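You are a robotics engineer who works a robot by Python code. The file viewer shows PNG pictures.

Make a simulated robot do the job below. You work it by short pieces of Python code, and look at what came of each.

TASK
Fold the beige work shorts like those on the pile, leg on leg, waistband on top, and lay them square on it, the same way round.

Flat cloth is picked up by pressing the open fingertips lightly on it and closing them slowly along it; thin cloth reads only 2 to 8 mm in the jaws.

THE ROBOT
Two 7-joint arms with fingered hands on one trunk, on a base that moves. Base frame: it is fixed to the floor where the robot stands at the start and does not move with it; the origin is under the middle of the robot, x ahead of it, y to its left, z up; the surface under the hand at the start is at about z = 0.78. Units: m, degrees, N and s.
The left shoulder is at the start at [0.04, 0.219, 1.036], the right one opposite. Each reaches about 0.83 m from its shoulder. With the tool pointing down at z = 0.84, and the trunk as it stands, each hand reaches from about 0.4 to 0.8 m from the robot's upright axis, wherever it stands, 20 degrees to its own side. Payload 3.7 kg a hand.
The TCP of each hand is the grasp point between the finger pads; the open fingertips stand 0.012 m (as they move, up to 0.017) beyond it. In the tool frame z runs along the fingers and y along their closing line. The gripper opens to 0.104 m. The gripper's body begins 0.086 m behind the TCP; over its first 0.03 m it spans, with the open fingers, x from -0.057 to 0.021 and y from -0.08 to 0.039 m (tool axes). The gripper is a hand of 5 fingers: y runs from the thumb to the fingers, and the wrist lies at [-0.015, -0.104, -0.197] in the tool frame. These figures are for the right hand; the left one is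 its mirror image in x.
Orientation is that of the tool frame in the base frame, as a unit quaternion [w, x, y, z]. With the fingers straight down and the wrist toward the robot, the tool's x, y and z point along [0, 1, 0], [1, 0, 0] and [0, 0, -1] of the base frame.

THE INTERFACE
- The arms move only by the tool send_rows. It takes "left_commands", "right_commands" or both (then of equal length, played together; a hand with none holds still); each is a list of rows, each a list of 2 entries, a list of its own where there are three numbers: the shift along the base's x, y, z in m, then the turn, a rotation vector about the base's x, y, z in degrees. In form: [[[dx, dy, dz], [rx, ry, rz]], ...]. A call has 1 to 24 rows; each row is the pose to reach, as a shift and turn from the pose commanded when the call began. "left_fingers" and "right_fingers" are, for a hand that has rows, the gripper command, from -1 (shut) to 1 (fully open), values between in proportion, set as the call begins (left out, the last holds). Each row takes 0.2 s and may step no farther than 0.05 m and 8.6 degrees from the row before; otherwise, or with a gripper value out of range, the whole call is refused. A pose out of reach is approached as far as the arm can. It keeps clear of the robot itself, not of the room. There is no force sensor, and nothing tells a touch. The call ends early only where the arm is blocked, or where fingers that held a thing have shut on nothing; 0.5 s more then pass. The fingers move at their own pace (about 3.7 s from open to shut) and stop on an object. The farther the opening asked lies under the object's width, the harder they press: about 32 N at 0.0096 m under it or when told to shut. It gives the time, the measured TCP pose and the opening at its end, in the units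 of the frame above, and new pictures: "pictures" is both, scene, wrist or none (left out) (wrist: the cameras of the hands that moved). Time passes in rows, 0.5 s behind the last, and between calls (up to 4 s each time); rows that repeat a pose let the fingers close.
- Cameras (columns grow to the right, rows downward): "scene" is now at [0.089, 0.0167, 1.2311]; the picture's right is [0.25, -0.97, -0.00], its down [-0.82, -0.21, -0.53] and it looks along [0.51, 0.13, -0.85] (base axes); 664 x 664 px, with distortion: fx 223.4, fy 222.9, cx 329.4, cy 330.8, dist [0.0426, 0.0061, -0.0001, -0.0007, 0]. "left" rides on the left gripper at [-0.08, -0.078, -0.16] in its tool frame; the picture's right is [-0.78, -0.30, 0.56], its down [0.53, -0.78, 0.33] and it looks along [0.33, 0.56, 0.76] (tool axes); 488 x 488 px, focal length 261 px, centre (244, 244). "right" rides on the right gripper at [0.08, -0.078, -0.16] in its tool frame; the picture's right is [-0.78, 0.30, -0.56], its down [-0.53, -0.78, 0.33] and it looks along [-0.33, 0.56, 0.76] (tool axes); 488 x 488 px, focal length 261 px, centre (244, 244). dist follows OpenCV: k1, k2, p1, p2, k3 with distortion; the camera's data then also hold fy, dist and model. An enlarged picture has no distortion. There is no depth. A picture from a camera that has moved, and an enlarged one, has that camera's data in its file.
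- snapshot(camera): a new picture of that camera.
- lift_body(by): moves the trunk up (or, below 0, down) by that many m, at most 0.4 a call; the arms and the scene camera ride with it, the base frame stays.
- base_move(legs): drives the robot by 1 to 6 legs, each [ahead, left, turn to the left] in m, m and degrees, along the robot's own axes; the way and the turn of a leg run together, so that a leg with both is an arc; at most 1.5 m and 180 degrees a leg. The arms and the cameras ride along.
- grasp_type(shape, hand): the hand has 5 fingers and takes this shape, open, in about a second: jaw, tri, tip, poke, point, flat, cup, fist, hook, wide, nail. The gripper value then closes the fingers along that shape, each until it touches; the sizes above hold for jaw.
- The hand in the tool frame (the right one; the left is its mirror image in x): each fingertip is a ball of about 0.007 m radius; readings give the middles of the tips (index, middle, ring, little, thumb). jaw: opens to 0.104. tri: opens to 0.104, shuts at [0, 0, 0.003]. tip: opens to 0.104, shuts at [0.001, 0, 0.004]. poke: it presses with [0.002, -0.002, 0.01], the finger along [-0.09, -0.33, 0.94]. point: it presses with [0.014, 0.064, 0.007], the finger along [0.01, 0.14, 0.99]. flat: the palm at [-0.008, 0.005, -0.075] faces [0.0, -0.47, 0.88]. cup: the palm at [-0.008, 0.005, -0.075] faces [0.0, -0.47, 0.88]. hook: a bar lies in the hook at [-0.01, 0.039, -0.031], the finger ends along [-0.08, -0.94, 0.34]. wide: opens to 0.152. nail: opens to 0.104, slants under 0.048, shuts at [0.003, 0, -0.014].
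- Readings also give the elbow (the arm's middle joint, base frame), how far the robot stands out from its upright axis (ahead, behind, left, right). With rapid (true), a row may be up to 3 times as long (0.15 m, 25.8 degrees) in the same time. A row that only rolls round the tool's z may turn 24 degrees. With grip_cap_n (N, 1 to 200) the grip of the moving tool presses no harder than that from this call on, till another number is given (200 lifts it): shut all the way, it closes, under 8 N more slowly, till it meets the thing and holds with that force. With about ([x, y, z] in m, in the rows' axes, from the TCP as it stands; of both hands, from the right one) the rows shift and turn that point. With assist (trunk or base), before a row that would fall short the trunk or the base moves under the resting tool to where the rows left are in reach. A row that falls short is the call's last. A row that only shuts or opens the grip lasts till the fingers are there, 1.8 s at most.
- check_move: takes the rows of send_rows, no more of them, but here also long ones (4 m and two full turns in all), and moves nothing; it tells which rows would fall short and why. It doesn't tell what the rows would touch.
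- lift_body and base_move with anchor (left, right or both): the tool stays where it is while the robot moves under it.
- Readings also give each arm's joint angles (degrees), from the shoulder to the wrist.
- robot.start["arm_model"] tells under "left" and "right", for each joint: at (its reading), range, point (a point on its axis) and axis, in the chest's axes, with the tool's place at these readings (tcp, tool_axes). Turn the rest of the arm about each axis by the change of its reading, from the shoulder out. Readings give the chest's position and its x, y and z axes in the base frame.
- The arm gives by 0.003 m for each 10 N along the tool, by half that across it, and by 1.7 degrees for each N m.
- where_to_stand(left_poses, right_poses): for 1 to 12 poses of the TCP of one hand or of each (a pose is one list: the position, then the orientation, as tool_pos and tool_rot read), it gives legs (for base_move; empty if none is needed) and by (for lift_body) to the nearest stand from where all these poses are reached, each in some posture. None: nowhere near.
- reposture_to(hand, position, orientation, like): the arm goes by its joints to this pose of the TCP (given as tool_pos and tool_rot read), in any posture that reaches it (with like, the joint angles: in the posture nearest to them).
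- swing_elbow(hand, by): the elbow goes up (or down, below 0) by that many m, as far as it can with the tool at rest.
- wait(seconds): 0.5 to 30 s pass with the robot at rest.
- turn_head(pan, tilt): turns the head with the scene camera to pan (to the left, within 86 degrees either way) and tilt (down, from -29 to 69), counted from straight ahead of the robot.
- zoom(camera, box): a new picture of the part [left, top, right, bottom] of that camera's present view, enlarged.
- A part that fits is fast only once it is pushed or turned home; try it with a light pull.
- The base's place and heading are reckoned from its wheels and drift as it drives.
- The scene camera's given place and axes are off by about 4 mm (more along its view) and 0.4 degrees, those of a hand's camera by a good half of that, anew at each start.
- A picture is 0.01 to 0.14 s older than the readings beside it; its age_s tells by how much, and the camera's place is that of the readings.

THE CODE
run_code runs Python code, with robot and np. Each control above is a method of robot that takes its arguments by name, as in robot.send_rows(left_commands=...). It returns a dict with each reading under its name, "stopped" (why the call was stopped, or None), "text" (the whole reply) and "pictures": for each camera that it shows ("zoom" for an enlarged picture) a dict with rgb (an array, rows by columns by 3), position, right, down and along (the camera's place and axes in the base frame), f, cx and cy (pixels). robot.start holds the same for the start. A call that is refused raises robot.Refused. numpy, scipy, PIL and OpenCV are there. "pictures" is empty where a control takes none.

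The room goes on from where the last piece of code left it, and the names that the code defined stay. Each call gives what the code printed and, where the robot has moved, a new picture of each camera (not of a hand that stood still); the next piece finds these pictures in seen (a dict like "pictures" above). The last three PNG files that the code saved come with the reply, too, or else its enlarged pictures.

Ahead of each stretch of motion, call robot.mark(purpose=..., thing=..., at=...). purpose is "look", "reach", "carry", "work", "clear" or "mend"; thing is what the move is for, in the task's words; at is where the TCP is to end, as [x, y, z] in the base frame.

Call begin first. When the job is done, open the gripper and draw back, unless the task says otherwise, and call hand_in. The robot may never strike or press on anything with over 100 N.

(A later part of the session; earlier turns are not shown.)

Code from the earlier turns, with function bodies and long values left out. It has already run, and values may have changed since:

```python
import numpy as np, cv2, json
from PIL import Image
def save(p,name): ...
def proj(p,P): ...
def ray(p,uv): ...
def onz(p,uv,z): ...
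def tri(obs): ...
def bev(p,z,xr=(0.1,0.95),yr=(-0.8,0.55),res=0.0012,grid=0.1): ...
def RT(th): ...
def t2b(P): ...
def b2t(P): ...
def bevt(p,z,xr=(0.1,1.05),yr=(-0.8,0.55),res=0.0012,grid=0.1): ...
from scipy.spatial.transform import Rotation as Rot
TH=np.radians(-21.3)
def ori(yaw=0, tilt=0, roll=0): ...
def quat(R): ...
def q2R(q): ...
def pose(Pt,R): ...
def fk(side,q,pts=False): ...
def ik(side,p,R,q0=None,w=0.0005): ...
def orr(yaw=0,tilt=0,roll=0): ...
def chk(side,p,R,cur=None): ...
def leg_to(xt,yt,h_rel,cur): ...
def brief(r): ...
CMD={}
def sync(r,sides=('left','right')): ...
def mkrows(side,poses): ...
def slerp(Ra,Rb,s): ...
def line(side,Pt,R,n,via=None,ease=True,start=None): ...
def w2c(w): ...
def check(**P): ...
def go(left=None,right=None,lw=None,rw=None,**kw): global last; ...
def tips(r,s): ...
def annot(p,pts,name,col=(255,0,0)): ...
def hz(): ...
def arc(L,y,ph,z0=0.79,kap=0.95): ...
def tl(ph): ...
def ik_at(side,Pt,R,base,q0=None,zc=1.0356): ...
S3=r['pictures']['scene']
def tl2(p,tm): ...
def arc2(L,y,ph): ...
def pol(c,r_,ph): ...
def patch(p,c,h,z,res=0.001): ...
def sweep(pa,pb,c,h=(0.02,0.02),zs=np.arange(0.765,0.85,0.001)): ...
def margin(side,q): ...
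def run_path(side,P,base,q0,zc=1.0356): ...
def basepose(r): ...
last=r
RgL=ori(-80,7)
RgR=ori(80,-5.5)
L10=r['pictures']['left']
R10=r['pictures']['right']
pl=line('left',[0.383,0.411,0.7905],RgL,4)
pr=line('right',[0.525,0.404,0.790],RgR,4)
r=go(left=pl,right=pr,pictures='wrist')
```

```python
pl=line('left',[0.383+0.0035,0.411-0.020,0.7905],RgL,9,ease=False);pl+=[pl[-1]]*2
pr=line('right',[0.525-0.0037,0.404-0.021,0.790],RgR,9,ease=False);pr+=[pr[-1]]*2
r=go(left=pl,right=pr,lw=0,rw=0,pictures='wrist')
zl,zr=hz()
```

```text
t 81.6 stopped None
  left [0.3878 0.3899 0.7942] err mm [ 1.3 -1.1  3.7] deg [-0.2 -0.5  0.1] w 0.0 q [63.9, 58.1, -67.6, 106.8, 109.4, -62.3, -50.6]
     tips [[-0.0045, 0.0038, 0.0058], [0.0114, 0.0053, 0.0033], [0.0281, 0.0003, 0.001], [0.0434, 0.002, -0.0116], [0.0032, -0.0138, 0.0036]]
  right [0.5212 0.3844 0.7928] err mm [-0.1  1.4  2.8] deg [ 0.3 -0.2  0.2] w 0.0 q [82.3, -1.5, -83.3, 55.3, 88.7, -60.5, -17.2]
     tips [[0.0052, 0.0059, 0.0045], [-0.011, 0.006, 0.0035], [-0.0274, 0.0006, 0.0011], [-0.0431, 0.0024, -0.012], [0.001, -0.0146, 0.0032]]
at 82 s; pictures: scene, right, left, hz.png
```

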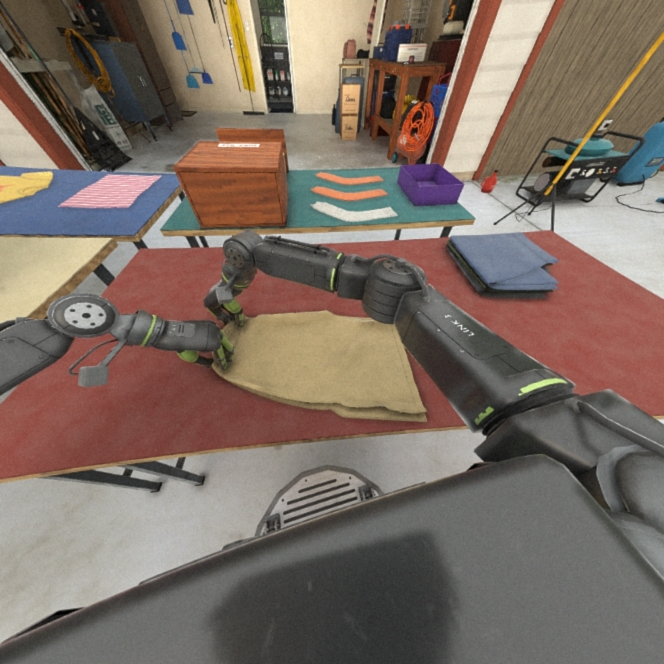

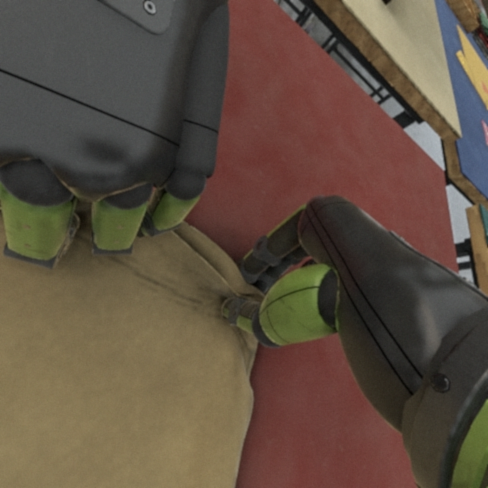

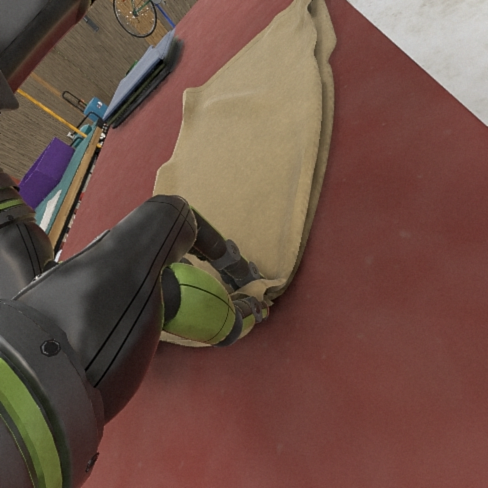

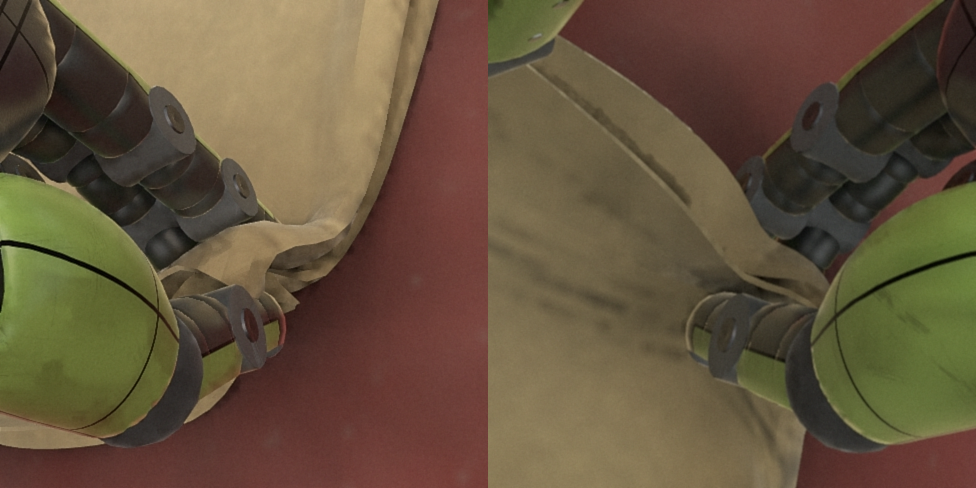

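```python
U=np.array([0.038,1.0,0]);U/=np.linalg.norm(U)
def arc3(P0,L,ph):
    # P0: pinch at the start; fold line lies L from it along -U
    C=np.array(P0)-L*U
    f=np.radians(ph)
    rad=np.interp(ph,[0,20,45,70,90,110,135,160,180],[L,L-0.004,L-0.012,L-0.010,L-0.008,L-0.016,L-0.024,L-0.028,L-0.03])
    return C+rad*np.cos(f)*U+np.array([0,0,rad*np.sin(f)])
PL0=[0.3865,0.391,0.793];PR0=[0.5213,0.383,0.793];L_L=0.229;L_R=0.226
def oL(ph): return ori(-80,np.interp(ph,[0,90,170],[7,0,-12]))
def oR(ph): return ori(80,np.interp(ph,[0,90,170],[-5.5,5,22]))
bp=basepose(last)
for s,P0,L,o in (('left',PL0,L_L,oL),('right',PR0,L_R,oR)):
    for ph,x in zip((0,45,90,135,170),run_path(s,[(arc3(P0,L,ph),o(ph)) for ph in (0,45,90,135,170)],bp,last[s+'_joint angles'])): print(s,ph,arc3(P0,L,ph).round(3),x[0].round(0),round(x[1],3),round(x[3]))
phs=[2,6,12,19,26,33,39,43]
pl=[(t2b(arc3(PL0,L_L,p)),oL(p)) for p in phs];pr=[(t2b(arc3(PR0,L_R,p)),oR(p)) for p in phs]
robot.mark(purpose="work",thing="fold the waistband over onto the legs",at=[float(a) for a in t2b(arc3(PR0,L_R,170))])
r=go(left=pl,right=pr,pictures='both')
zl,zr=hz()
z=robot.zoom(camera='scene',box=[150,180,430,460])['pictures']['zoom'];save(z,'z.png')
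```

```text
left 0 [0.386 0.391 0.793] [ 64.  58. -68. 106. 110. -63. -51.] 0.0 38
left 45 [0.384 0.315 0.946] [ 86.  46. -66. 109. 111. -74. -25.] 0.0 35
left 90 [0.378 0.162 1.014] [101.  19. -70.  99. 107. -74.  -4.] 0.0 41
left 135 [0.372 0.017 0.938] [100.  -7. -81.  83.  98. -69.   3.] 0.0 16
left 170 [ 0.37  -0.035  0.828] [ 92. -20. -91.  71.  92. -64.   2.] 0.0 3
right 0 [0.521 0.383 0.793] [ 82.  -2. -83.  55.  89. -61. -17.] 0.0 21
right 45 [0.518 0.308 0.944] [ 93.  14. -75.  73.  96. -70. -12.] 0.0 37
right 90 [0.513 0.157 1.011] [ 94.  39. -65.  88. 106. -77. -19.] 0.0 38
right 135 [0.507 0.014 0.936] [ 76.  65. -60.  96. 120. -69. -43.] 0.0 44
right 170 [ 0.505 -0.037  0.827] [ 57.  73. -60.  91. 135. -59. -72.] 0.0 29
t 84.0 stopped None
  left [0.3845 0.3211 0.9418] err mm [ 0.7 -0.1  0.4] deg [-0.2  0.2  0.2] w 0.0 q [84.7, 46.7, -64.4, 109.3, 111.3, -74.7, -25.2]
     tips [[-0.0059, 0.0037, 0.0055], [0.0109, 0.0046, 0.0057], [0.0281, 0.0003, 0.001], [0.0434, 0.002, -0.0116], [0.0011, -0.0119, 0.0037]]
  right [0.5194 0.3132 0.9398] err mm [ 0.7 -0.9  0.4] deg [ 0.2 -0.3  0.1] w 0.0 q [93.3, 13.8, -75.2, 73.1, 95.6, -69.8, -12.1]
     tips [[0.0069, 0.0075, 0.006], [-0.0067, 0.0043, 0.0043], [-0.0274, 0.0006, 0.0011], [-0.0431, 0.0024, -0.012], [0.0048, -0.0056, 0.0016]]
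at 84 s; pictures: scene, right, left, hz.png, z.png
```

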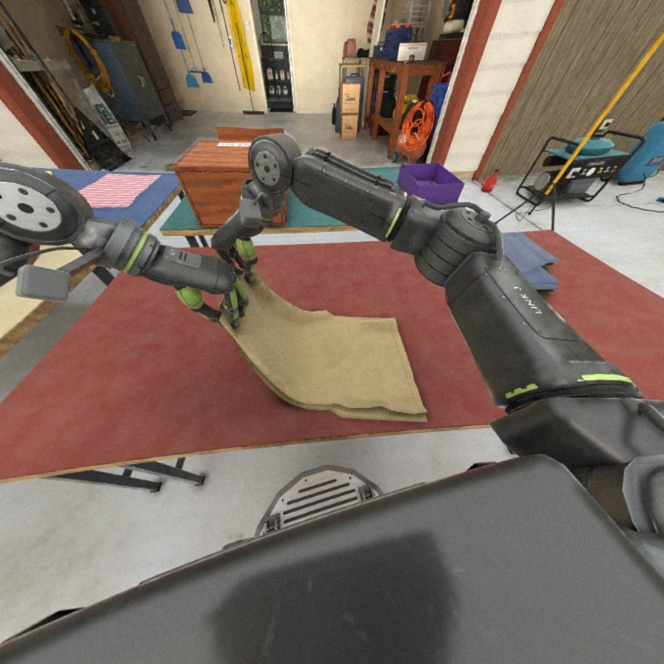

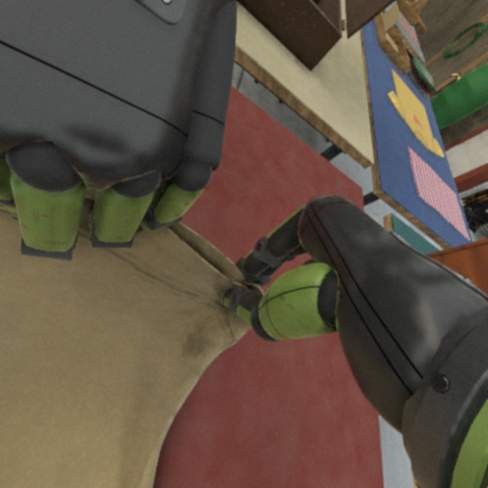

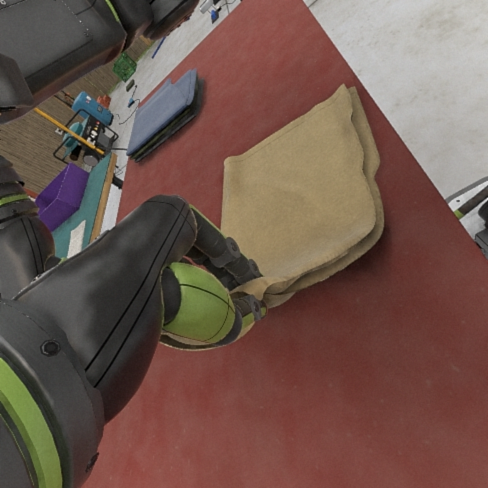

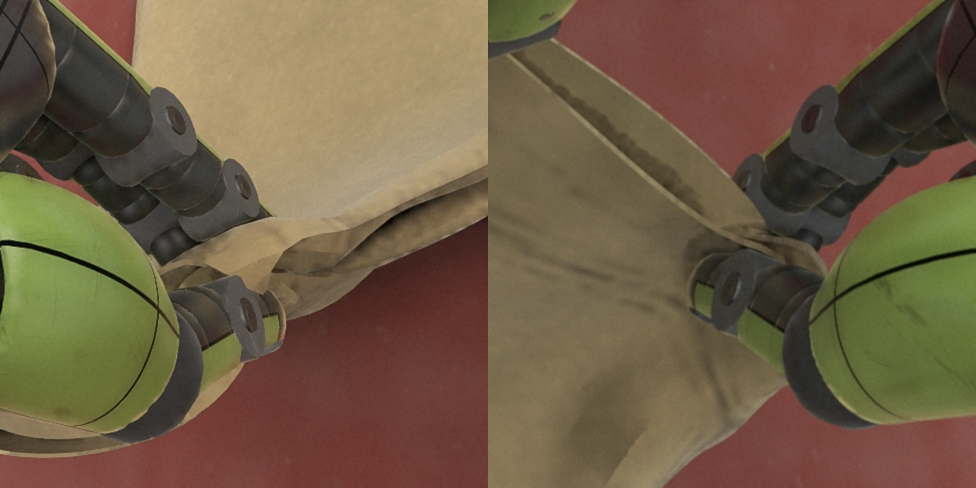

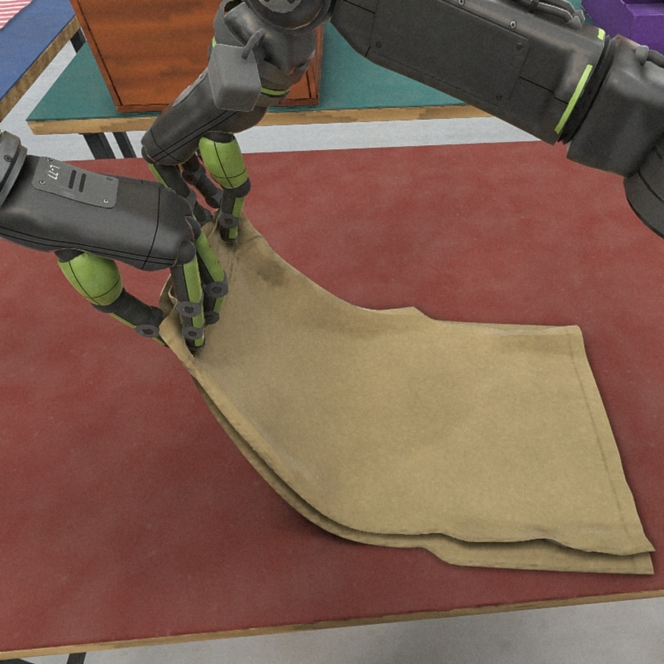

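```python
def oL(ph): return ori(-80,np.interp(ph,[0,90,170],[7,0,-6]))
phs=[47,54,62,70,78,86,94,102,110,118,126,133,139,143]
pl=[(t2b(arc3(PL0,L_L,p)),oL(p)) for p in phs];pr=[(t2b(arc3(PR0,L_R,p)),oR(p)) for p in phs]
ex=[150,157,164,170]
print(check(left=pl+[(t2b(arc3(PL0,L_L,p)),oL(p)) for p in ex],right=pr+[(t2b(arc3(PR0,L_R,p)),oR(p)) for p in ex]))
r=go(left=pl,right=pr,pictures='both')
zl,zr=hz()
z=robot.zoom(camera='scene',box=[220,220,480,480])['pictures']['zoom'];save(z,'z.png')
```

```text
every row is in reach
left fingertips at the last pose, as now bent (base frame): [[0.326, -0.169, 0.822], [0.343, -0.174, 0.822], [0.36, -0.174, 0.827], [0.374, -0.179, 0.84], [0.337, -0.156, 0.826]]
right fingertips at the last pose, as now bent (base frame): [[0.456, -0.206, 0.825], [0.466, -0.217, 0.825], [0.482, -0.232, 0.826], [0.493, -0.243, 0.839], [0.451, -0.22, 0.823]]
t 88.4 stopped None
  left [ 3.718e-01 -8.000e-04  9.155e-01] err mm [ 0.2 -0.4 -0.1] deg [0.  0.1 0.2] w 0.0 q [103.2, -7.3, -87.8, 84.5, 100.6, -58.6, 4.1]
     tips [[-0.0059, 0.0037, 0.0055], [0.0109, 0.0046, 0.0057], [0.0281, 0.0003, 0.001], [0.0434, 0.002, -0.0116], [0.0011, -0.0119, 0.0037]]
  right [ 0.5065 -0.0035  0.9138] err mm [-0.2 -0.4  0. ] deg [-0.1  0.1  0. ] w 0.0 q [71.6, 67.9, -58.7, 96.5, 122.6, -66.9, -48.2]
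     tips [[0.0069, 0.0075, 0.006], [-0.0067, 0.0043, 0.0043], [-0.0274, 0.0006, 0.0011], [-0.0431, 0.0024, -0.012], [0.0048, -0.0056, 0.0016]]
at 88 s; pictures: scene, right, left, hz.png, z.png
```

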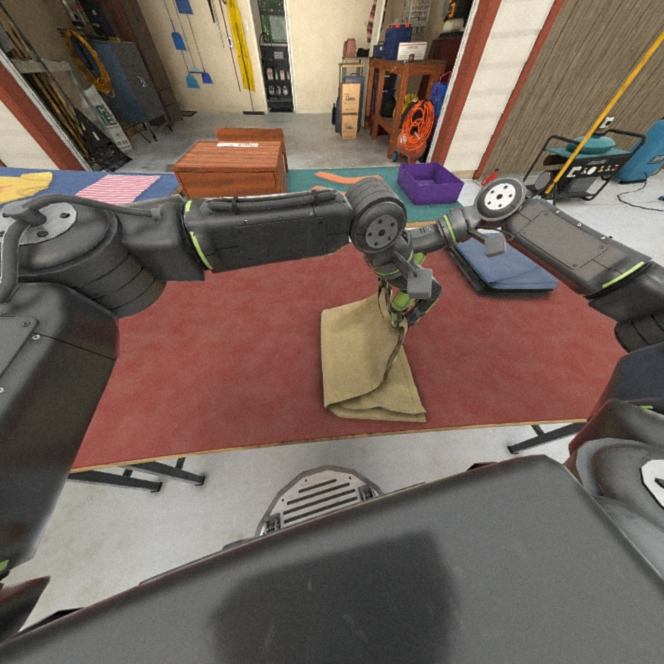

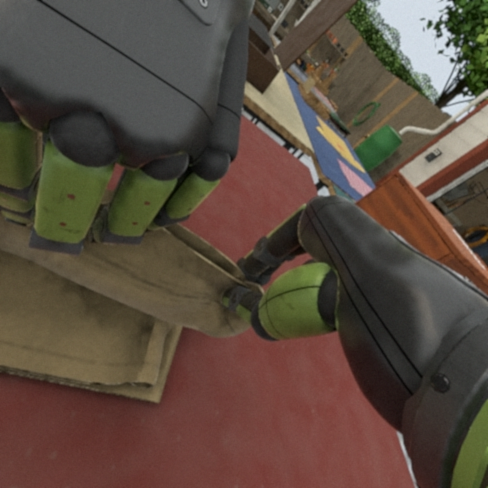

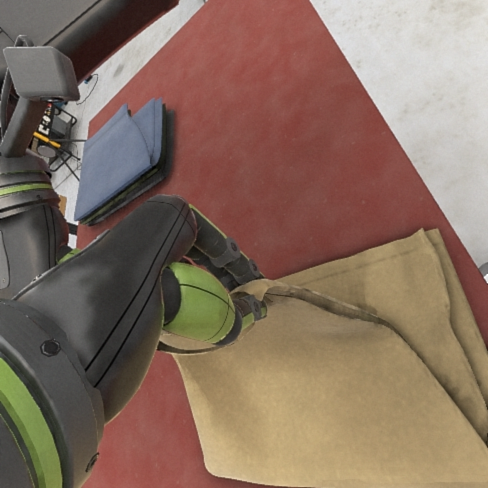

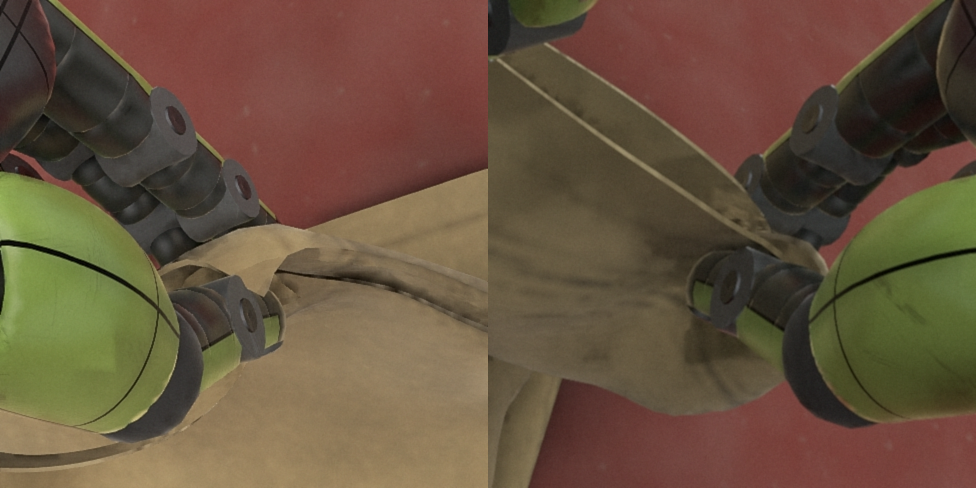

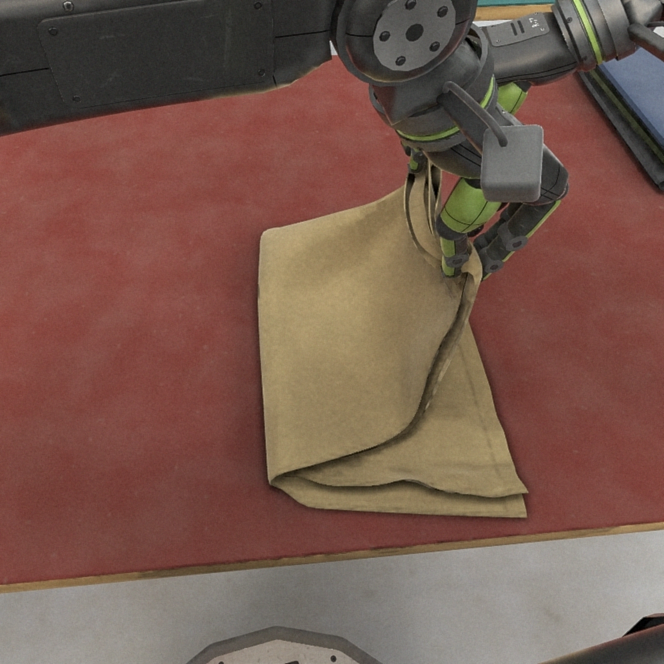

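```python
print('fold near',b2t(onz(z,(269,480),0.79)).round(3),'fold mid',b2t(onz(z,(262,360),0.79)).round(3),'fold far',b2t(onz(z,(260,240),0.795)).round(3),'hem',b2t(onz(z,(526,517),0.783)).round(3))
phs=[147,153,159,164,168,170]
pl=[(t2b(arc3(PL0,L_L,p)),oL(p)) for p in phs];pr=[(t2b(arc3(PR0,L_R,p)),oR(p)) for p in phs]
r=go(left=pl,right=pr,pictures='both')
z=robot.zoom(camera='scene',box=[260,220,500,460])['pictures']['zoom'];save(z,'z.png')
Image.fromarray(bevt(z,0.79,xr=(0.18,0.68),yr=(-0.2,0.3),res=0.0007,grid=0.05)).save('b1.png')
```

```text
fold near [0.276 0.159 0.79 ] fold mid [0.388 0.157 0.79 ] fold far [0.536 0.149 0.795] hem [ 0.232 -0.036  0.783]
t 90.0 stopped None
  left [ 0.371  -0.0354  0.8283] err mm [ 0.7 -0.8  0.6] deg [-0.2 -0.2 -0.1] w 0.0 q [93.2, -14.7, -93.4, 78.5, 91.1, -55.2, 4.9]
     tips [[-0.0059, 0.0037, 0.0055], [0.0109, 0.0046, 0.0057], [0.0281, 0.0003, 0.001], [0.0434, 0.002, -0.0116], [0.0011, -0.0119, 0.0037]]
  right [ 0.5051 -0.0376  0.8273] err mm [-0.3 -0.9  0.1] deg [-0.1 -0.2  0.1] w 0.0 q [54.6, 72.3, -57.1, 92.5, 133.2, -59.1, -70.2]
     tips [[0.0069, 0.0075, 0.006], [-0.0067, 0.0043, 0.0043], [-0.0274, 0.0006, 0.0011], [-0.0431, 0.0024, -0.012], [0.0048, -0.0056, 0.0016]]
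at 90 s; pictures: scene, right, left, z.png, b1.png
```

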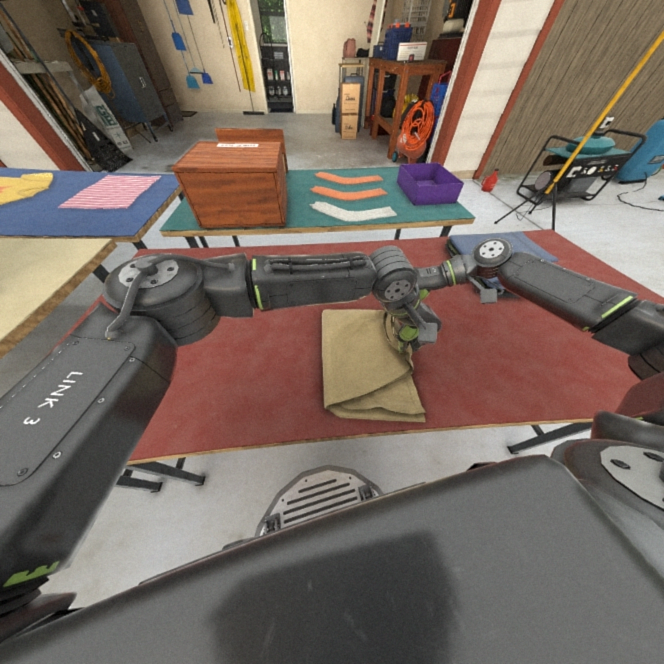

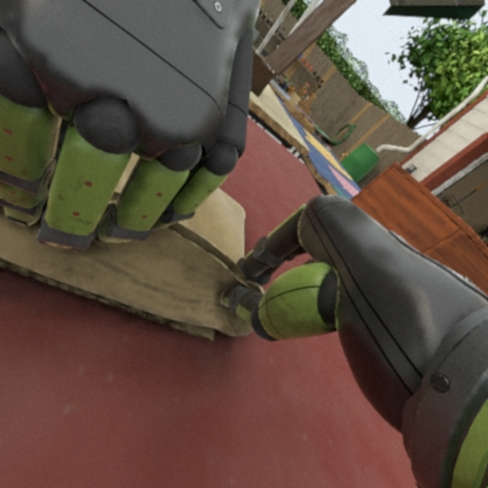

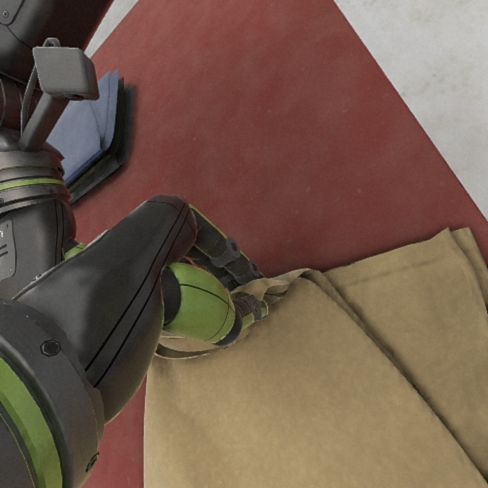

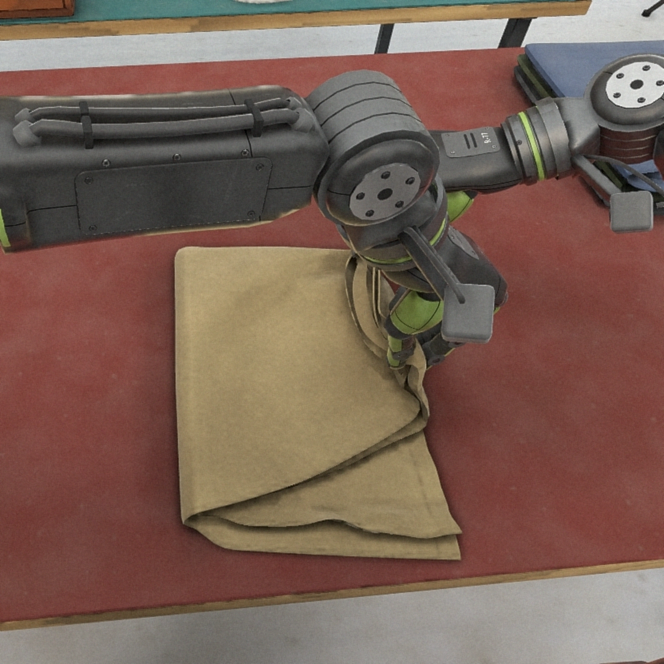

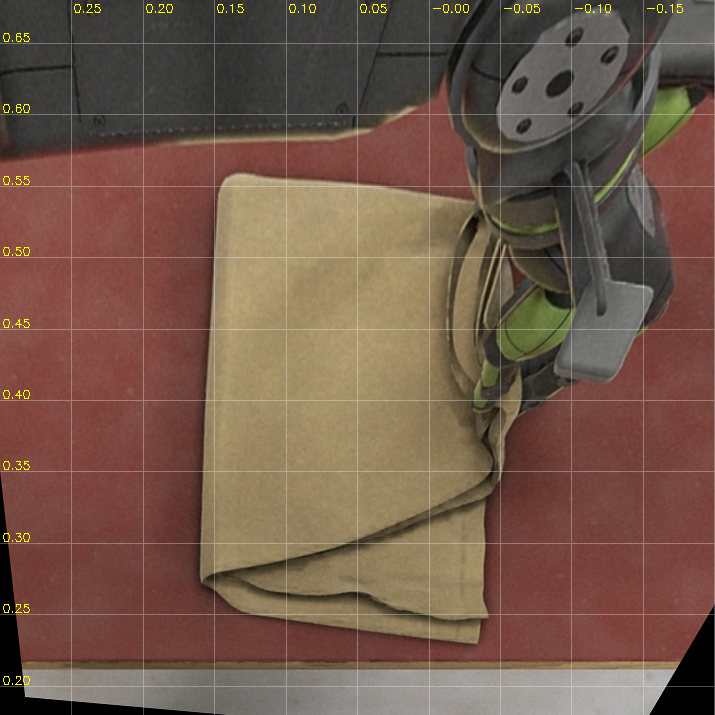

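```python
pl=line('left',[0.37,-0.052,0.818],ori(-80,6),6,ease=False)
pl+=line('left',[0.367,-0.105,0.816],ori(-80,12),5,start=pl[-1],ease=False)
pl+=line('left',[0.365,-0.10,0.90],ori(-80,12),4,start=pl[-1],via=[0.366,-0.125,0.83])
pr=line('right',[0.505,-0.054,0.818],ori(80,5),6,ease=False)
pr+=line('right',[0.503,-0.11,0.816],ori(80,-8),5,start=pr[-1],ease=False)
pr+=line('right',[0.505,-0.11,0.90],ori(80,-5),4,start=pr[-1],via=[0.503,-0.135,0.83])
print(check(left=pl,right=pr))
```

```text
every row is in reach
left fingertips at the last pose, as now bent (base frame): [[0.297, -0.23, 0.896], [0.314, -0.234, 0.896], [0.331, -0.233, 0.899], [0.346, -0.234, 0.912], [0.308, -0.216, 0.895]]
right fingertips at the last pose, as now bent (base frame): [[0.428, -0.276, 0.894], [0.438, -0.287, 0.896], [0.454, -0.301, 0.899], [0.469, -0.306, 0.912], [0.423, -0.289, 0.899]]
at 90 s; pictures: scene
```

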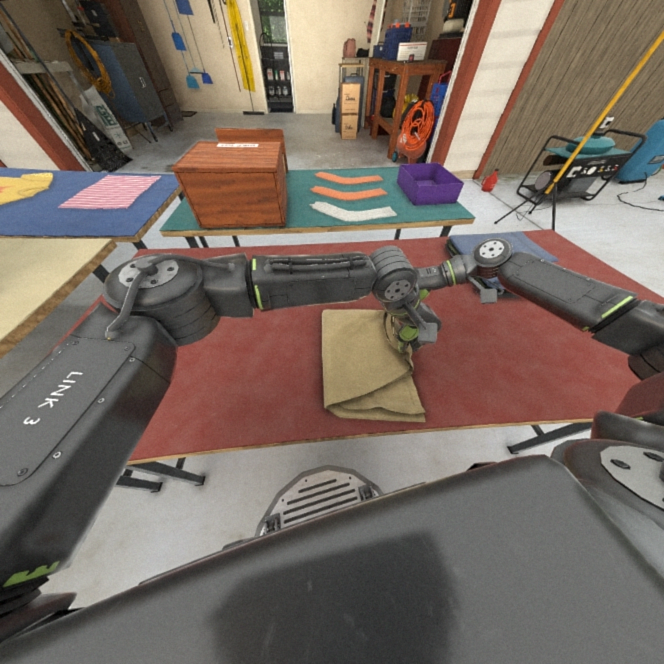

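```python
robot.mark(purpose="clear",thing="waistband of the beige work shorts",at=[float(a) for a in t2b([0.505,-0.11,0.90])])
r=go(left=pl,right=pr,lw=0.055,rw=0.055,pictures='both')
z=robot.zoom(camera='scene',box=[260,220,500,460])['pictures']['zoom'];save(z,'z.png')
Image.fromarray(bevt(z,0.79,xr=(0.18,0.68),yr=(-0.2,0.3),res=0.0007,grid=0.05)).save('b1.png')
```

```text
t 93.4 stopped None
  left [ 0.3652 -0.1003  0.8996] err mm [ 0.2 -0.3 -0.4] deg [ 0.1  0.1 -0.1] w 0.0554 q [94.4, -15.7, -86.7, 79.8, 86.5, -44.2, 9.6]
     tips [[-0.0066, 0.0351, 0.0037], [0.0115, 0.0347, 0.0048], [0.0269, 0.0341, 0.0004], [0.0426, 0.0372, -0.0118], [-0.0004, -0.0362, 0.0033]]
  right [ 0.5048 -0.1106  0.8998] err mm [-0.2 -0.6 -0.2] deg [-0.1  0.2 -0.2] w 0.0549 q [79.8, 69.3, -62.5, 89.1, 110.7, -87.6, -49.0]
     tips [[0.0052, 0.0352, 0.004], [-0.0107, 0.0345, 0.0038], [-0.0274, 0.035, 0.0001], [-0.0425, 0.037, -0.0123], [-0.0002, -0.0365, 0.003]]
at 93 s; pictures: scene, right, left, z.png, b1.png
```

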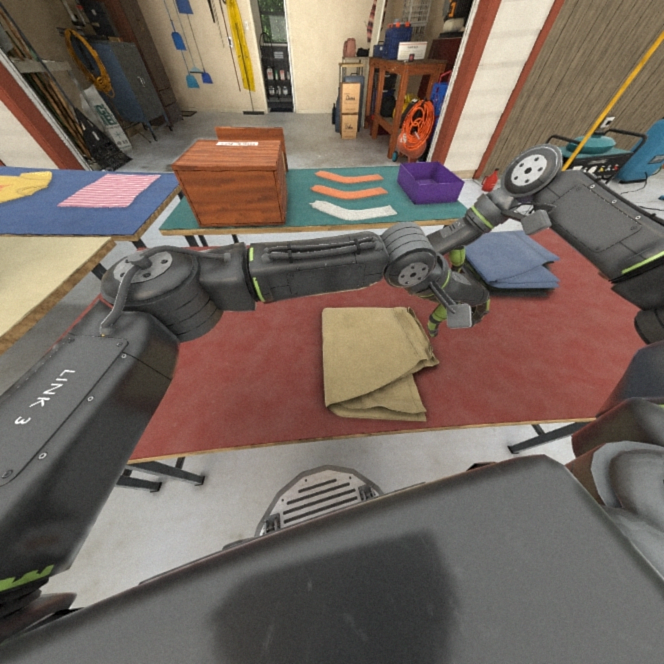

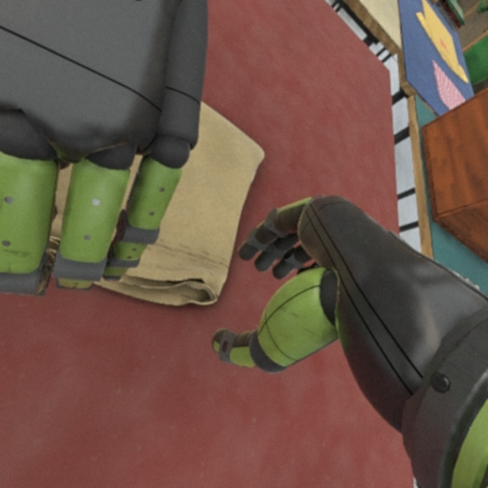

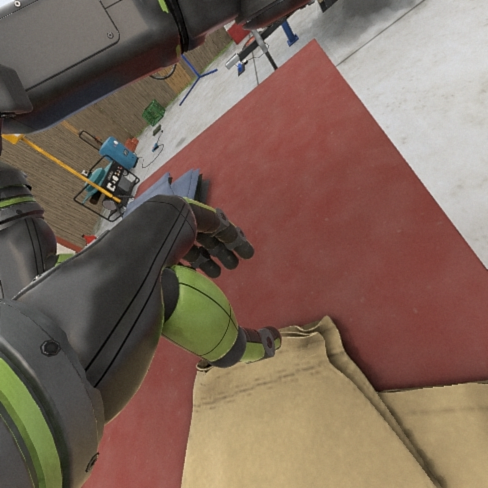

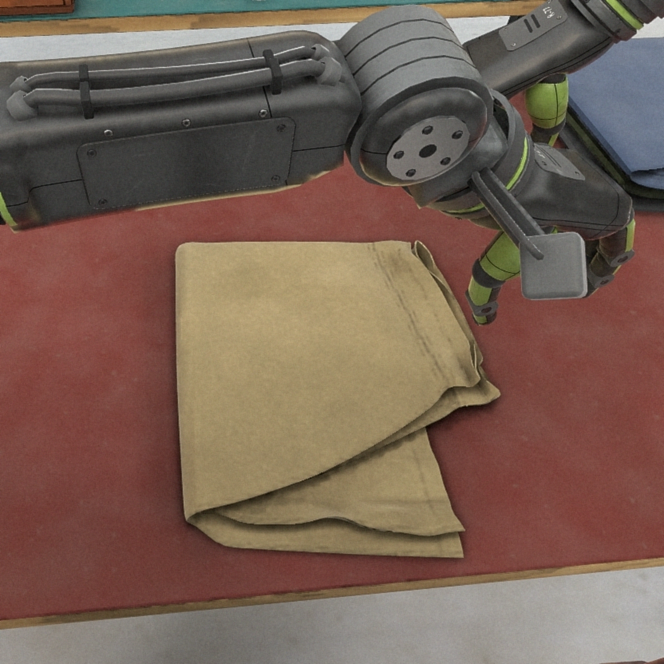

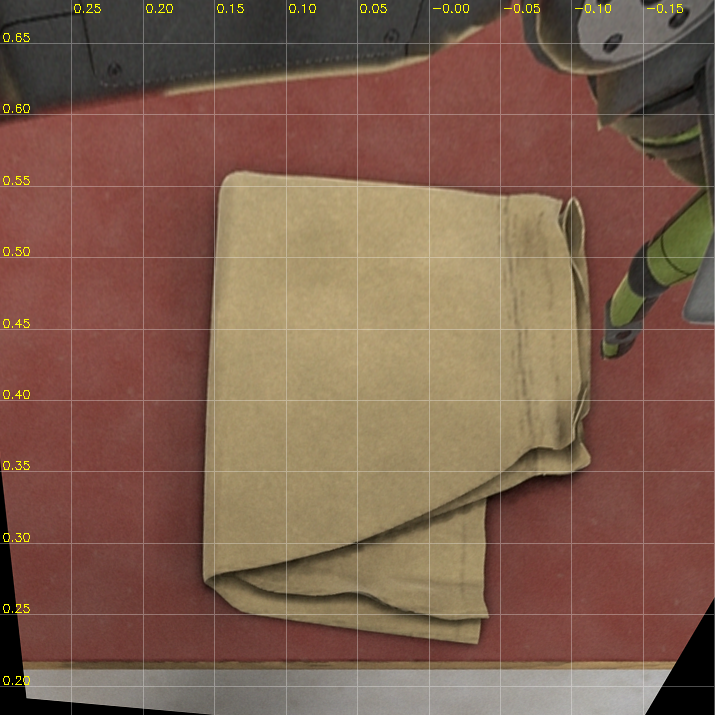

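```python
S5=seen['scene']
print('right foot',b2t(onz(S3,(463,388),0.01)).round(3),b2t(onz(S5,(510,451),0.01)).round(3),b2t(tri([(S3,(463,388)),(S5,(510,451))])[0]).round(3))
print('left foot',b2t(onz(S3,(193,461),0.01)).round(3),b2t(onz(S5,(200,483),0.01)).round(3))
print('table right end',b2t(onz(S5,(554,230),0.778)).round(3),b2t(onz(S5,(660,302),0.778)).round(3))
zb=robot.zoom(camera='scene',box=[230,380,630,580])['pictures']['zoom'];save(zb,'z1.png')
def orl(yaw,tilt,lean):
    # lean: about the table's y axis, wrist toward the robot
    return RT(TH)@Rot.from_euler('y',-lean,degrees=True).as_matrix()@RT(TH).T@ori(yaw,tilt)
LAY=[(-0.64,1.09),(-0.55,1.0),(-0.46,0.915),(-0.385,0.845),(-0.33,0.85)]
for base,zc,yR,lR,yL,lL in [((0.055,-0.45,15),1.13,70,30,-70,10),((0.055,-0.45,15),1.13,70,38,-70,15),((0.055,-0.50,15),1.13,60,30,-60,10),((0.055,-0.40,15),1.13,60,30,-60,15),((0.055,-0.45,15),1.10,60,30,-60,15),((0.045,-0.45,20),1.12,60,25,-60,20)]:
    print(base,zc,yR,lR,yL,lL)
    for s,x,yw,ln in (('left',0.61,yL,lL),('right',0.82,yR,lR)):
        o=run_path(s,[([x,y,z_],orl(yw,0,ln)) for y,z_ in LAY],base,last[s+'_joint angles'],zc)
        print('  ',s,[(int(a[0][3]),round(a[1],3),round(a[3])) for a in o])
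```

```text
right foot [ 0.299 -0.739  0.01 ] [ 0.295 -0.721  0.01 ] [ 0.292 -0.716  0.029]
left foot [0.29  0.733 0.01 ] [0.29 0.73 0.01]
table right end [ 0.923 -0.801  0.778] [ 0.504 -0.768  0.778]
(0.055, -0.45, 15) 1.13 70 30 -70 10
   left [(47, np.float64(0.025), 3), (51, np.float64(0.0), 10), (65, np.float64(0.0), 25), (67, np.float64(0.0), 34), (68, np.float64(0.0), 41)]
   right [(47, np.float64(0.0), 46), (57, np.float64(0.0), 55), (53, np.float64(0.0), 51), (37, np.float64(0.0), 35), (20, np.float64(0.0), 19)]
(0.055, -0.45, 15) 1.13 70 38 -70 15
   left [(49, np.float64(0.02), 3), (58, np.float64(0.0), 13), (71, np.float64(0.0), 27), (72, np.float64(0.0), 36), (73, np.float64(0.0), 43)]
   right [(59, np.float64(0.0), 57), (66, np.float64(0.0), 64), (61, np.float64(0.0), 56), (47, np.float64(0.0), 43), (36, np.float64(0.0), 33)]
(0.055, -0.5, 15) 1.13 60 30 -60 10
   left [(43, np.float64(0.002), 3), (65, np.float64(0.0), 20), (74, np.float64(0.0), 33), (73, np.float64(0.0), 42), (73, np.float64(0.0), 48)]
   right [(58, np.float64(0.0), 57), (62, np.float64(0.0), 61), (54, np.float64(0.0), 48), (32, np.float64(0.0), 31), (7, np.float64(0.005), 6)]
(0.055, -0.4, 15) 1.13 60 30 -60 15
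   left [(57, np.float64(0.041), 3), (54, np.float64(0.0), 5), (70, np.float64(0.0), 20), (74, np.float64(0.0), 30), (78, np.float64(0.0), 38)]
   right [(51, np.float64(0.0), 50), (63, np.float64(0.0), 61), (61, np.float64(0.0), 60), (51, np.float64(0.0), 49), (44, np.float64(0.0), 41)]
(0.055, -0.45, 15) 1.1 60 30 -60 15
   left [(50, np.float64(0.019), 3), (63, np.float64(0.0), 14), (76, np.float64(0.0), 28), (79, np.float64(0.0), 38), (80, np.float64(0.0), 44)]
   right [(53, np.float64(0.0), 51), (63, np.float64(0.0), 61), (60, np.float64(0.0), 56), (47, np.float64(0.0), 43), (36, np.float64(0.0), 33)]
(0.045, -0.45, 20) 1.12 60 25 -60 20
   left [(58, np.float64(0.033), 3), (59, np.float64(0.0), 8), (71, np.float64(0.0), 22), (73, np.float64(0.0), 31), (74, np.float64(0.0), 38)]
   right [(50, np.float64(0.0), 48), (60, np.float64(0.0), 59), (57, np.float64(0.0), 56), (44, np.float64(0.0), 43), (33, np.float64(0.0), 31)]
at 93 s; pictures: z1.png
```

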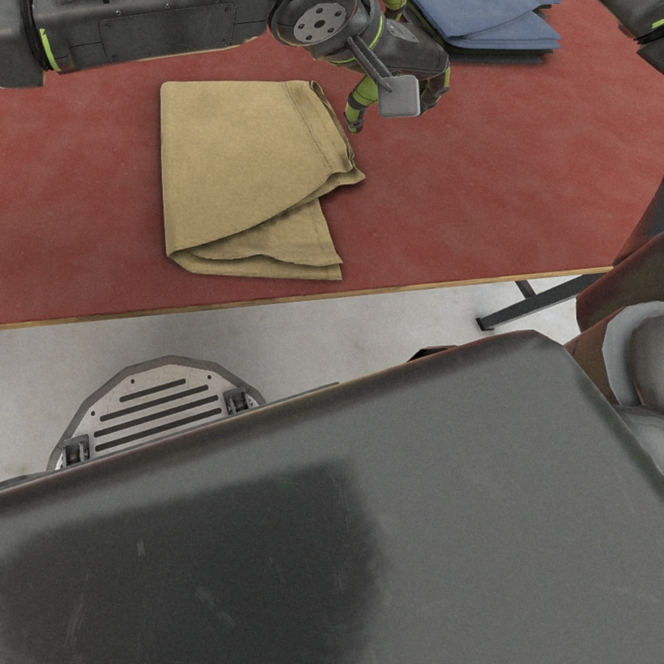

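```python
def handpts(side,Pt,R,elbow=None):
    sg=1 if side=='right' else -1
    caps=[]
    for xi in (0.008,-0.011,-0.029,-0.047):
        caps+=[((xi,0.025,-0.095),(xi,0.038,-0.045),0.011),((xi,0.038,-0.045),(xi,0.007,0.0),0.009),((xi,0.018,-0.095),(-0.015,-0.06,-0.15),0.018)]
    caps+=[((0.005,-0.06,-0.11),(0.005,-0.045,-0.05),0.018),((0.005,-0.045,-0.05),(0,-0.008,0.003),0.01),((-0.015,-0.06,-0.15),(-0.015,-0.104,-0.197),0.042),((-0.015,-0.104,-0.197),(-0.015,-0.104,-0.197),0.052),((0.084,-0.085,-0.169),(0.084,-0.085,-0.169),0.028),((0.0,-0.07,-0.16),(0.084,-0.085,-0.169),0.012)]
    out=[]
    for a,b,rr in caps:
        for s in np.linspace(0,1,5):
            p=(1-s)*np.array(a)+s*np.array(b);p[0]*=sg
            out.append(np.r_[t2b(Pt)+R@p,rr])
    if elbow is not None:
        w=t2b(Pt)+R@np.array([-0.015*sg,-0.104,-0.197])
        for s in np.linspace(0,1,8): out.append(np.r_[(1-s)*w+s*elbow,0.05])
    return np.array(out)
def clear(A,B): return float((np.linalg.norm(A[:,None,:3]-B[None,:,:3],axis=2)-A[:,None,3]-B[None,:,3]).min())
def elbow_at(side,q,base,zc):
    Rb=RT(TH+np.radians(base[2]));return Rb@fk(side,q,True)[2][3]+t2b([base[0],base[1],zc])
print('now',clear(handpts('left',b2t(CMD['left'][0]),CMD['left'][1]),handpts('right',b2t(CMD['right'][0]),CMD['right'][1])))
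LAY=[(-0.635,1.085),(-0.55,1.0),(-0.46,0.915),(-0.385,0.845),(-0.345,0.85)]
for base,zc,yR,tR,lR,yL,tL,lL in [((0.055,-0.475,15),1.12,45,0,12,-70,12,10),((0.055,-0.475,15),1.12,45,0,16,-70,12,12),((0.055,-0.46,15),1.12,40,0,12,-70,15,12),((0.06,-0.475,12),1.12,40,0,14,-70,12,8),((0.05,-0.475,18),1.12,45,0,12,-65,15,14)]:
    print(base,zc,yR,tR,lR,yL,tL,lL)
    O={}
    for s,x,dy,yw,tt,ln in (('left',0.612,-0.005,yL,tL,lL),('right',0.829,0,yR,tR,lR)):
        P=[([x,y+dy,z_],orl(yw,tt,ln)) for y,z_ in LAY]
        o=run_path(s,P,base,last[s+'_joint angles'],zc);O[s]=[handpts(s,p[0],p[1],elbow_at(s,a[0],base,zc)) for p,a in zip(P,o)]
        print('  ',s,[(int(a[0][3]),float(round(a[1],3)),round(a[3])) for a in o])
    print('   clear',[round(clear(a,b),3) for a,b in zip(O['left'],O['right'])])
bp=basepose(last)
for s,P in (('left',[([0.302,0.135,0.795],ori(-75,11)),([0.302,0.08,1.08],ori(-72,11))]),('right',[([0.534,0.13,0.795],ori(45,-9)),([0.518,0.08,1.08],ori(45,-3))])):
    for o in run_path(s,P,bp,last[s+'_joint angles']): print(s,o[0].round(0),round(o[1],3),round(o[3]))
```

```text
now 0.05350733718962747
(0.055, -0.475, 15) 1.12 45 0 12 -70 12 10
   left [(42, 0.0, 3), (63, 0.0, 21), (71, 0.0, 34), (69, 0.0, 41), (68, 0.0, 45)]
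   right [(32, 0.0, 31), (43, 0.0, 41), (35, 0.0, 34), (7, 0.006, 6), (7, 0.014, 6)]
   clear [0.01, 0.01, 0.01, 0.01, 0.01]
(0.055, -0.475, 15) 1.12 45 0 16 -70 12 12
   left [(45, 0.0, 4), (65, 0.0, 21), (73, 0.0, 34), (70, 0.0, 42), (70, 0.0, 46)]
   right [(42, 0.0, 41), (50, 0.0, 48), (43, 0.0, 42), (13, 0.0, 11), (7, 0.009, 6)]
   clear [-0.002, -0.002, -0.002, -0.002, -0.002]
(0.055, -0.46, 15) 1.12 40 0 12 -70 15 12
   left [(45, 0.0, 3), (65, 0.0, 20), (72, 0.0, 33), (70, 0.0, 41), (70, 0.0, 45)]
   right [(37, 0.0, 36), (47, 0.0, 46), (41, 0.0, 40), (8, 0.0, 6), (7, 0.008, 6)]
   clear [0.013, 0.013, 0.013, 0.013, 0.013]
(0.06, -0.475, 12) 1.12 40 0 14 -70 12 8
   left [(47, 0.0, 7), (67, 0.0, 25), (74, 0.0, 38), (73, 0.0, 45), (72, 0.0, 50)]
   right [(39, 0.0, 38), (47, 0.0, 45), (39, 0.0, 37), (7, 0.004, 6), (7, 0.014, 6)]
   clear [-0.0, -0.0, -0.0, -0.0, -0.0]
(0.05, -0.475, 18) 1.12 45 0 12 -65 15 14
   left [(49, 0.0, 3), (67, 0.0, 20), (73, 0.0, 32), (70, 0.0, 39), (70, 0.0, 43)]
   right [(36, 0.0, 35), (46, 0.0, 45), (40, 0.0, 38), (7, 0.002, 6), (7, 0.01, 6)]
   clear [0.02, 0.02, 0.02, 0.02, 0.02]
left [ 78.  28. -93. 127.  59. -44.  23.] 0.0 17
left [109.  12. -65. 109.  98. -66.  26.] 0.0 35
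right [ 71.  39. -69.  97.  67. -74.  19.] 0.0 41
right [ 99.  40. -55.  90.  88. -98.  15.] 0.0 17
at 93 s; pictures: none, as the robot has not moved
```

```python
LAY2=[(-0.63,1.08),(-0.385,0.845),(-0.36,0.85)]
def evalc(base,zc,yR,tR,lR,yL,tL,lL,xl=0.606,xr=0.829):
    O={};res={}
    for s,x,dy,yw,tt,ln in (('left',xl,-0.005,yL,tL,lL),('right',xr,0,yR,tR,lR)):
        P=[([x,y+dy,z_],orl(yw,tt,ln)) for y,z_ in LAY2]
        o=run_path(s,P,base,last[s+'_joint angles'],zc);O[s]=[handpts(s,p[0],p[1],elbow_at(s,a[0],base,zc)) for p,a in zip(P,o)]
        res[s]=[(int(a[0][3]),float(round(a[1],3)),round(a[3])) for a in o]
    return res,[round(clear(a,b),3) for a,b in zip(O['left'],O['right'])]
for cfg in [((0.05,-0.46,18),1.11,30,0,12,-70,18,18),((0.05,-0.46,18),1.11,25,0,12,-70,18,15),((0.05,-0.46,18),1.11,35,0,15,-70,18,20),((0.05,-0.45,18),1.11,30,0,14,-75,22,20),((0.045,-0.46,22),1.11,30,0,10,-65,20,20),((0.055,-0.455,15),1.11,30,0,14,-70,20,20),((0.055,-0.455,15),1.09,20,0,12,-70,20,15),((0.055,-0.455,15),1.11,30,-8,20,-70,20,22)]:
    print(cfg,*evalc(*cfg),sep='\n    ')
```

```text
((0.05, -0.46, 18), 1.11, 30, 0, 12, -70, 18, 18)
    {'left': [(52, 0.0, 4), (71, 0.0, 39), (72, 0.0, 41)], 'right': [(48, 0.0, 46), (32, 0.0, 31), (24, 0.0, 22)]}
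    [0.031, 0.031, 0.031]
((0.05, -0.46, 18), 1.11, 25, 0, 12, -70, 18, 15)
    {'left': [(48, 0.0, 3), (69, 0.0, 38), (69, 0.0, 40)], 'right': [(51, 0.0, 49), (34, 0.0, 32), (26, 0.0, 24)]}
    [0.031, 0.031, 0.031]
((0.05, -0.46, 18), 1.11, 35, 0, 15, -70, 18, 20)
    {'left': [(54, 0.0, 5), (73, 0.0, 39), (73, 0.0, 42)], 'right': [(50, 0.0, 48), (36, 0.0, 34), (29, 0.0, 27)]}
    [0.021, 0.021, 0.021]
((0.05, -0.45, 18), 1.11, 30, 0, 14, -75, 22, 20)
    {'left': [(49, 0.0, 3), (67, 0.0, 36), (67, 0.0, 38)], 'right': [(51, 0.0, 50), (39, 0.0, 37), (32, 0.0, 31)]}
    [0.026, 0.026, 0.026]
((0.045, -0.46, 22), 1.11, 30, 0, 10, -65, 20, 20)
    {'left': [(54, 0.003, 3), (69, 0.0, 36), (69, 0.0, 38)], 'right': [(48, 0.0, 47), (36, 0.0, 35), (30, 0.0, 28)]}
    [0.044, 0.044, 0.044]
((0.055, -0.455, 15), 1.11, 30, 0, 14, -70, 20, 20)
    {'left': [(61, 0.0, 10), (77, 0.0, 44), (78, 0.0, 47)], 'right': [(49, 0.0, 47), (32, 0.0, 31), (23, 0.0, 22)]}
    [0.028, 0.028, 0.028]
((0.055, -0.455, 15), 1.09, 20, 0, 12, -70, 20, 15)
    {'left': [(54, 0.0, 8), (76, 0.0, 43), (76, 0.0, 46)], 'right': [(48, 0.0, 47), (33, 0.0, 32), (24, 0.0, 22)]}
    [0.031, 0.037, 0.037]
((0.055, -0.455, 15), 1.11, 30, -8, 20, -70, 20, 22)
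    {'left': [(63, 0.0, 11), (79, 0.0, 45), (79, 0.0, 47)], 'right': [(48, 0.0, 46), (27, 0.0, 25), (9, 0.0, 7)]}
    [0.036, 0.036, 0.036]
at 93 s; pictures: none, as the robot has not moved
```

```python
print(*evalc((0.055,-0.455,15),1.10,33,0,13,-80,20,20,xl=0.606,xr=0.822),sep='\n')
robot.mark(purpose="reach",thing="fold edge of the folded beige work shorts",at=[float(a) for a in t2b([0.532,0.133,0.797])])
r=robot.lift_body(by=0.065);last=r;brief(r);sync(last)
RgL=orl(-80,11,6);RgR=ori(35,-9)
pl=line('left',[0.292,0.137,0.83],RgL,12,via=[0.31,0.10,0.95])
pr=line('right',[0.532,0.133,0.83],RgR,12,via=[0.535,0.09,0.95])
print([round(clear(handpts('left',b2t(a[0]),a[1]),handpts('right',b2t(b[0]),b[1])),3) for a,b in zip(pl,pr)])
print(check(left=pl,right=pr))
```

```text
{'left': [(49, 0.0, 6), (70, 0.0, 40), (70, 0.0, 43)], 'right': [(47, 0.0, 46), (35, 0.0, 34), (28, 0.0, 26)]}
[0.019, 0.019, 0.019]
t 94.7 stopped None
left [ 0.3657 -0.1002  0.9644] w 0.0554 q [93.6, -15.6, -86.8, 80.0, 85.8, -44.2, 9.6] elb [0.318 0.337 1.122]
right [ 0.5053 -0.1109  0.9642] w 0.0549 q [77.9, 69.3, -60.8, 89.6, 110.1, -87.3, -49.1] elb [ 0.245 -0.307  1.085]
base [0.001 0.172 0.   ] 9.0 chest z 1.1019 [0.52, 0.38, 0.28, 0.58]
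[0.06, 0.057, 0.055, 0.054, 0.056, 0.059, 0.064, 0.07, 0.076, 0.082, 0.087, 0.091]
every row is in reach
left fingertips at the last pose, as now bent (base frame): [[0.309, -0.011, 0.834], [0.325, -0.015, 0.835], [0.341, -0.016, 0.84], [0.355, -0.019, 0.855], [0.329, 0.056, 0.82]]
right fingertips at the last pose, as now bent (base frame): [[0.575, -0.055, 0.822], [0.579, -0.072, 0.822], [0.584, -0.088, 0.826], [0.591, -0.101, 0.837], [0.509, -0.077, 0.833]]
at 95 s; pictures: scene, right, left
```

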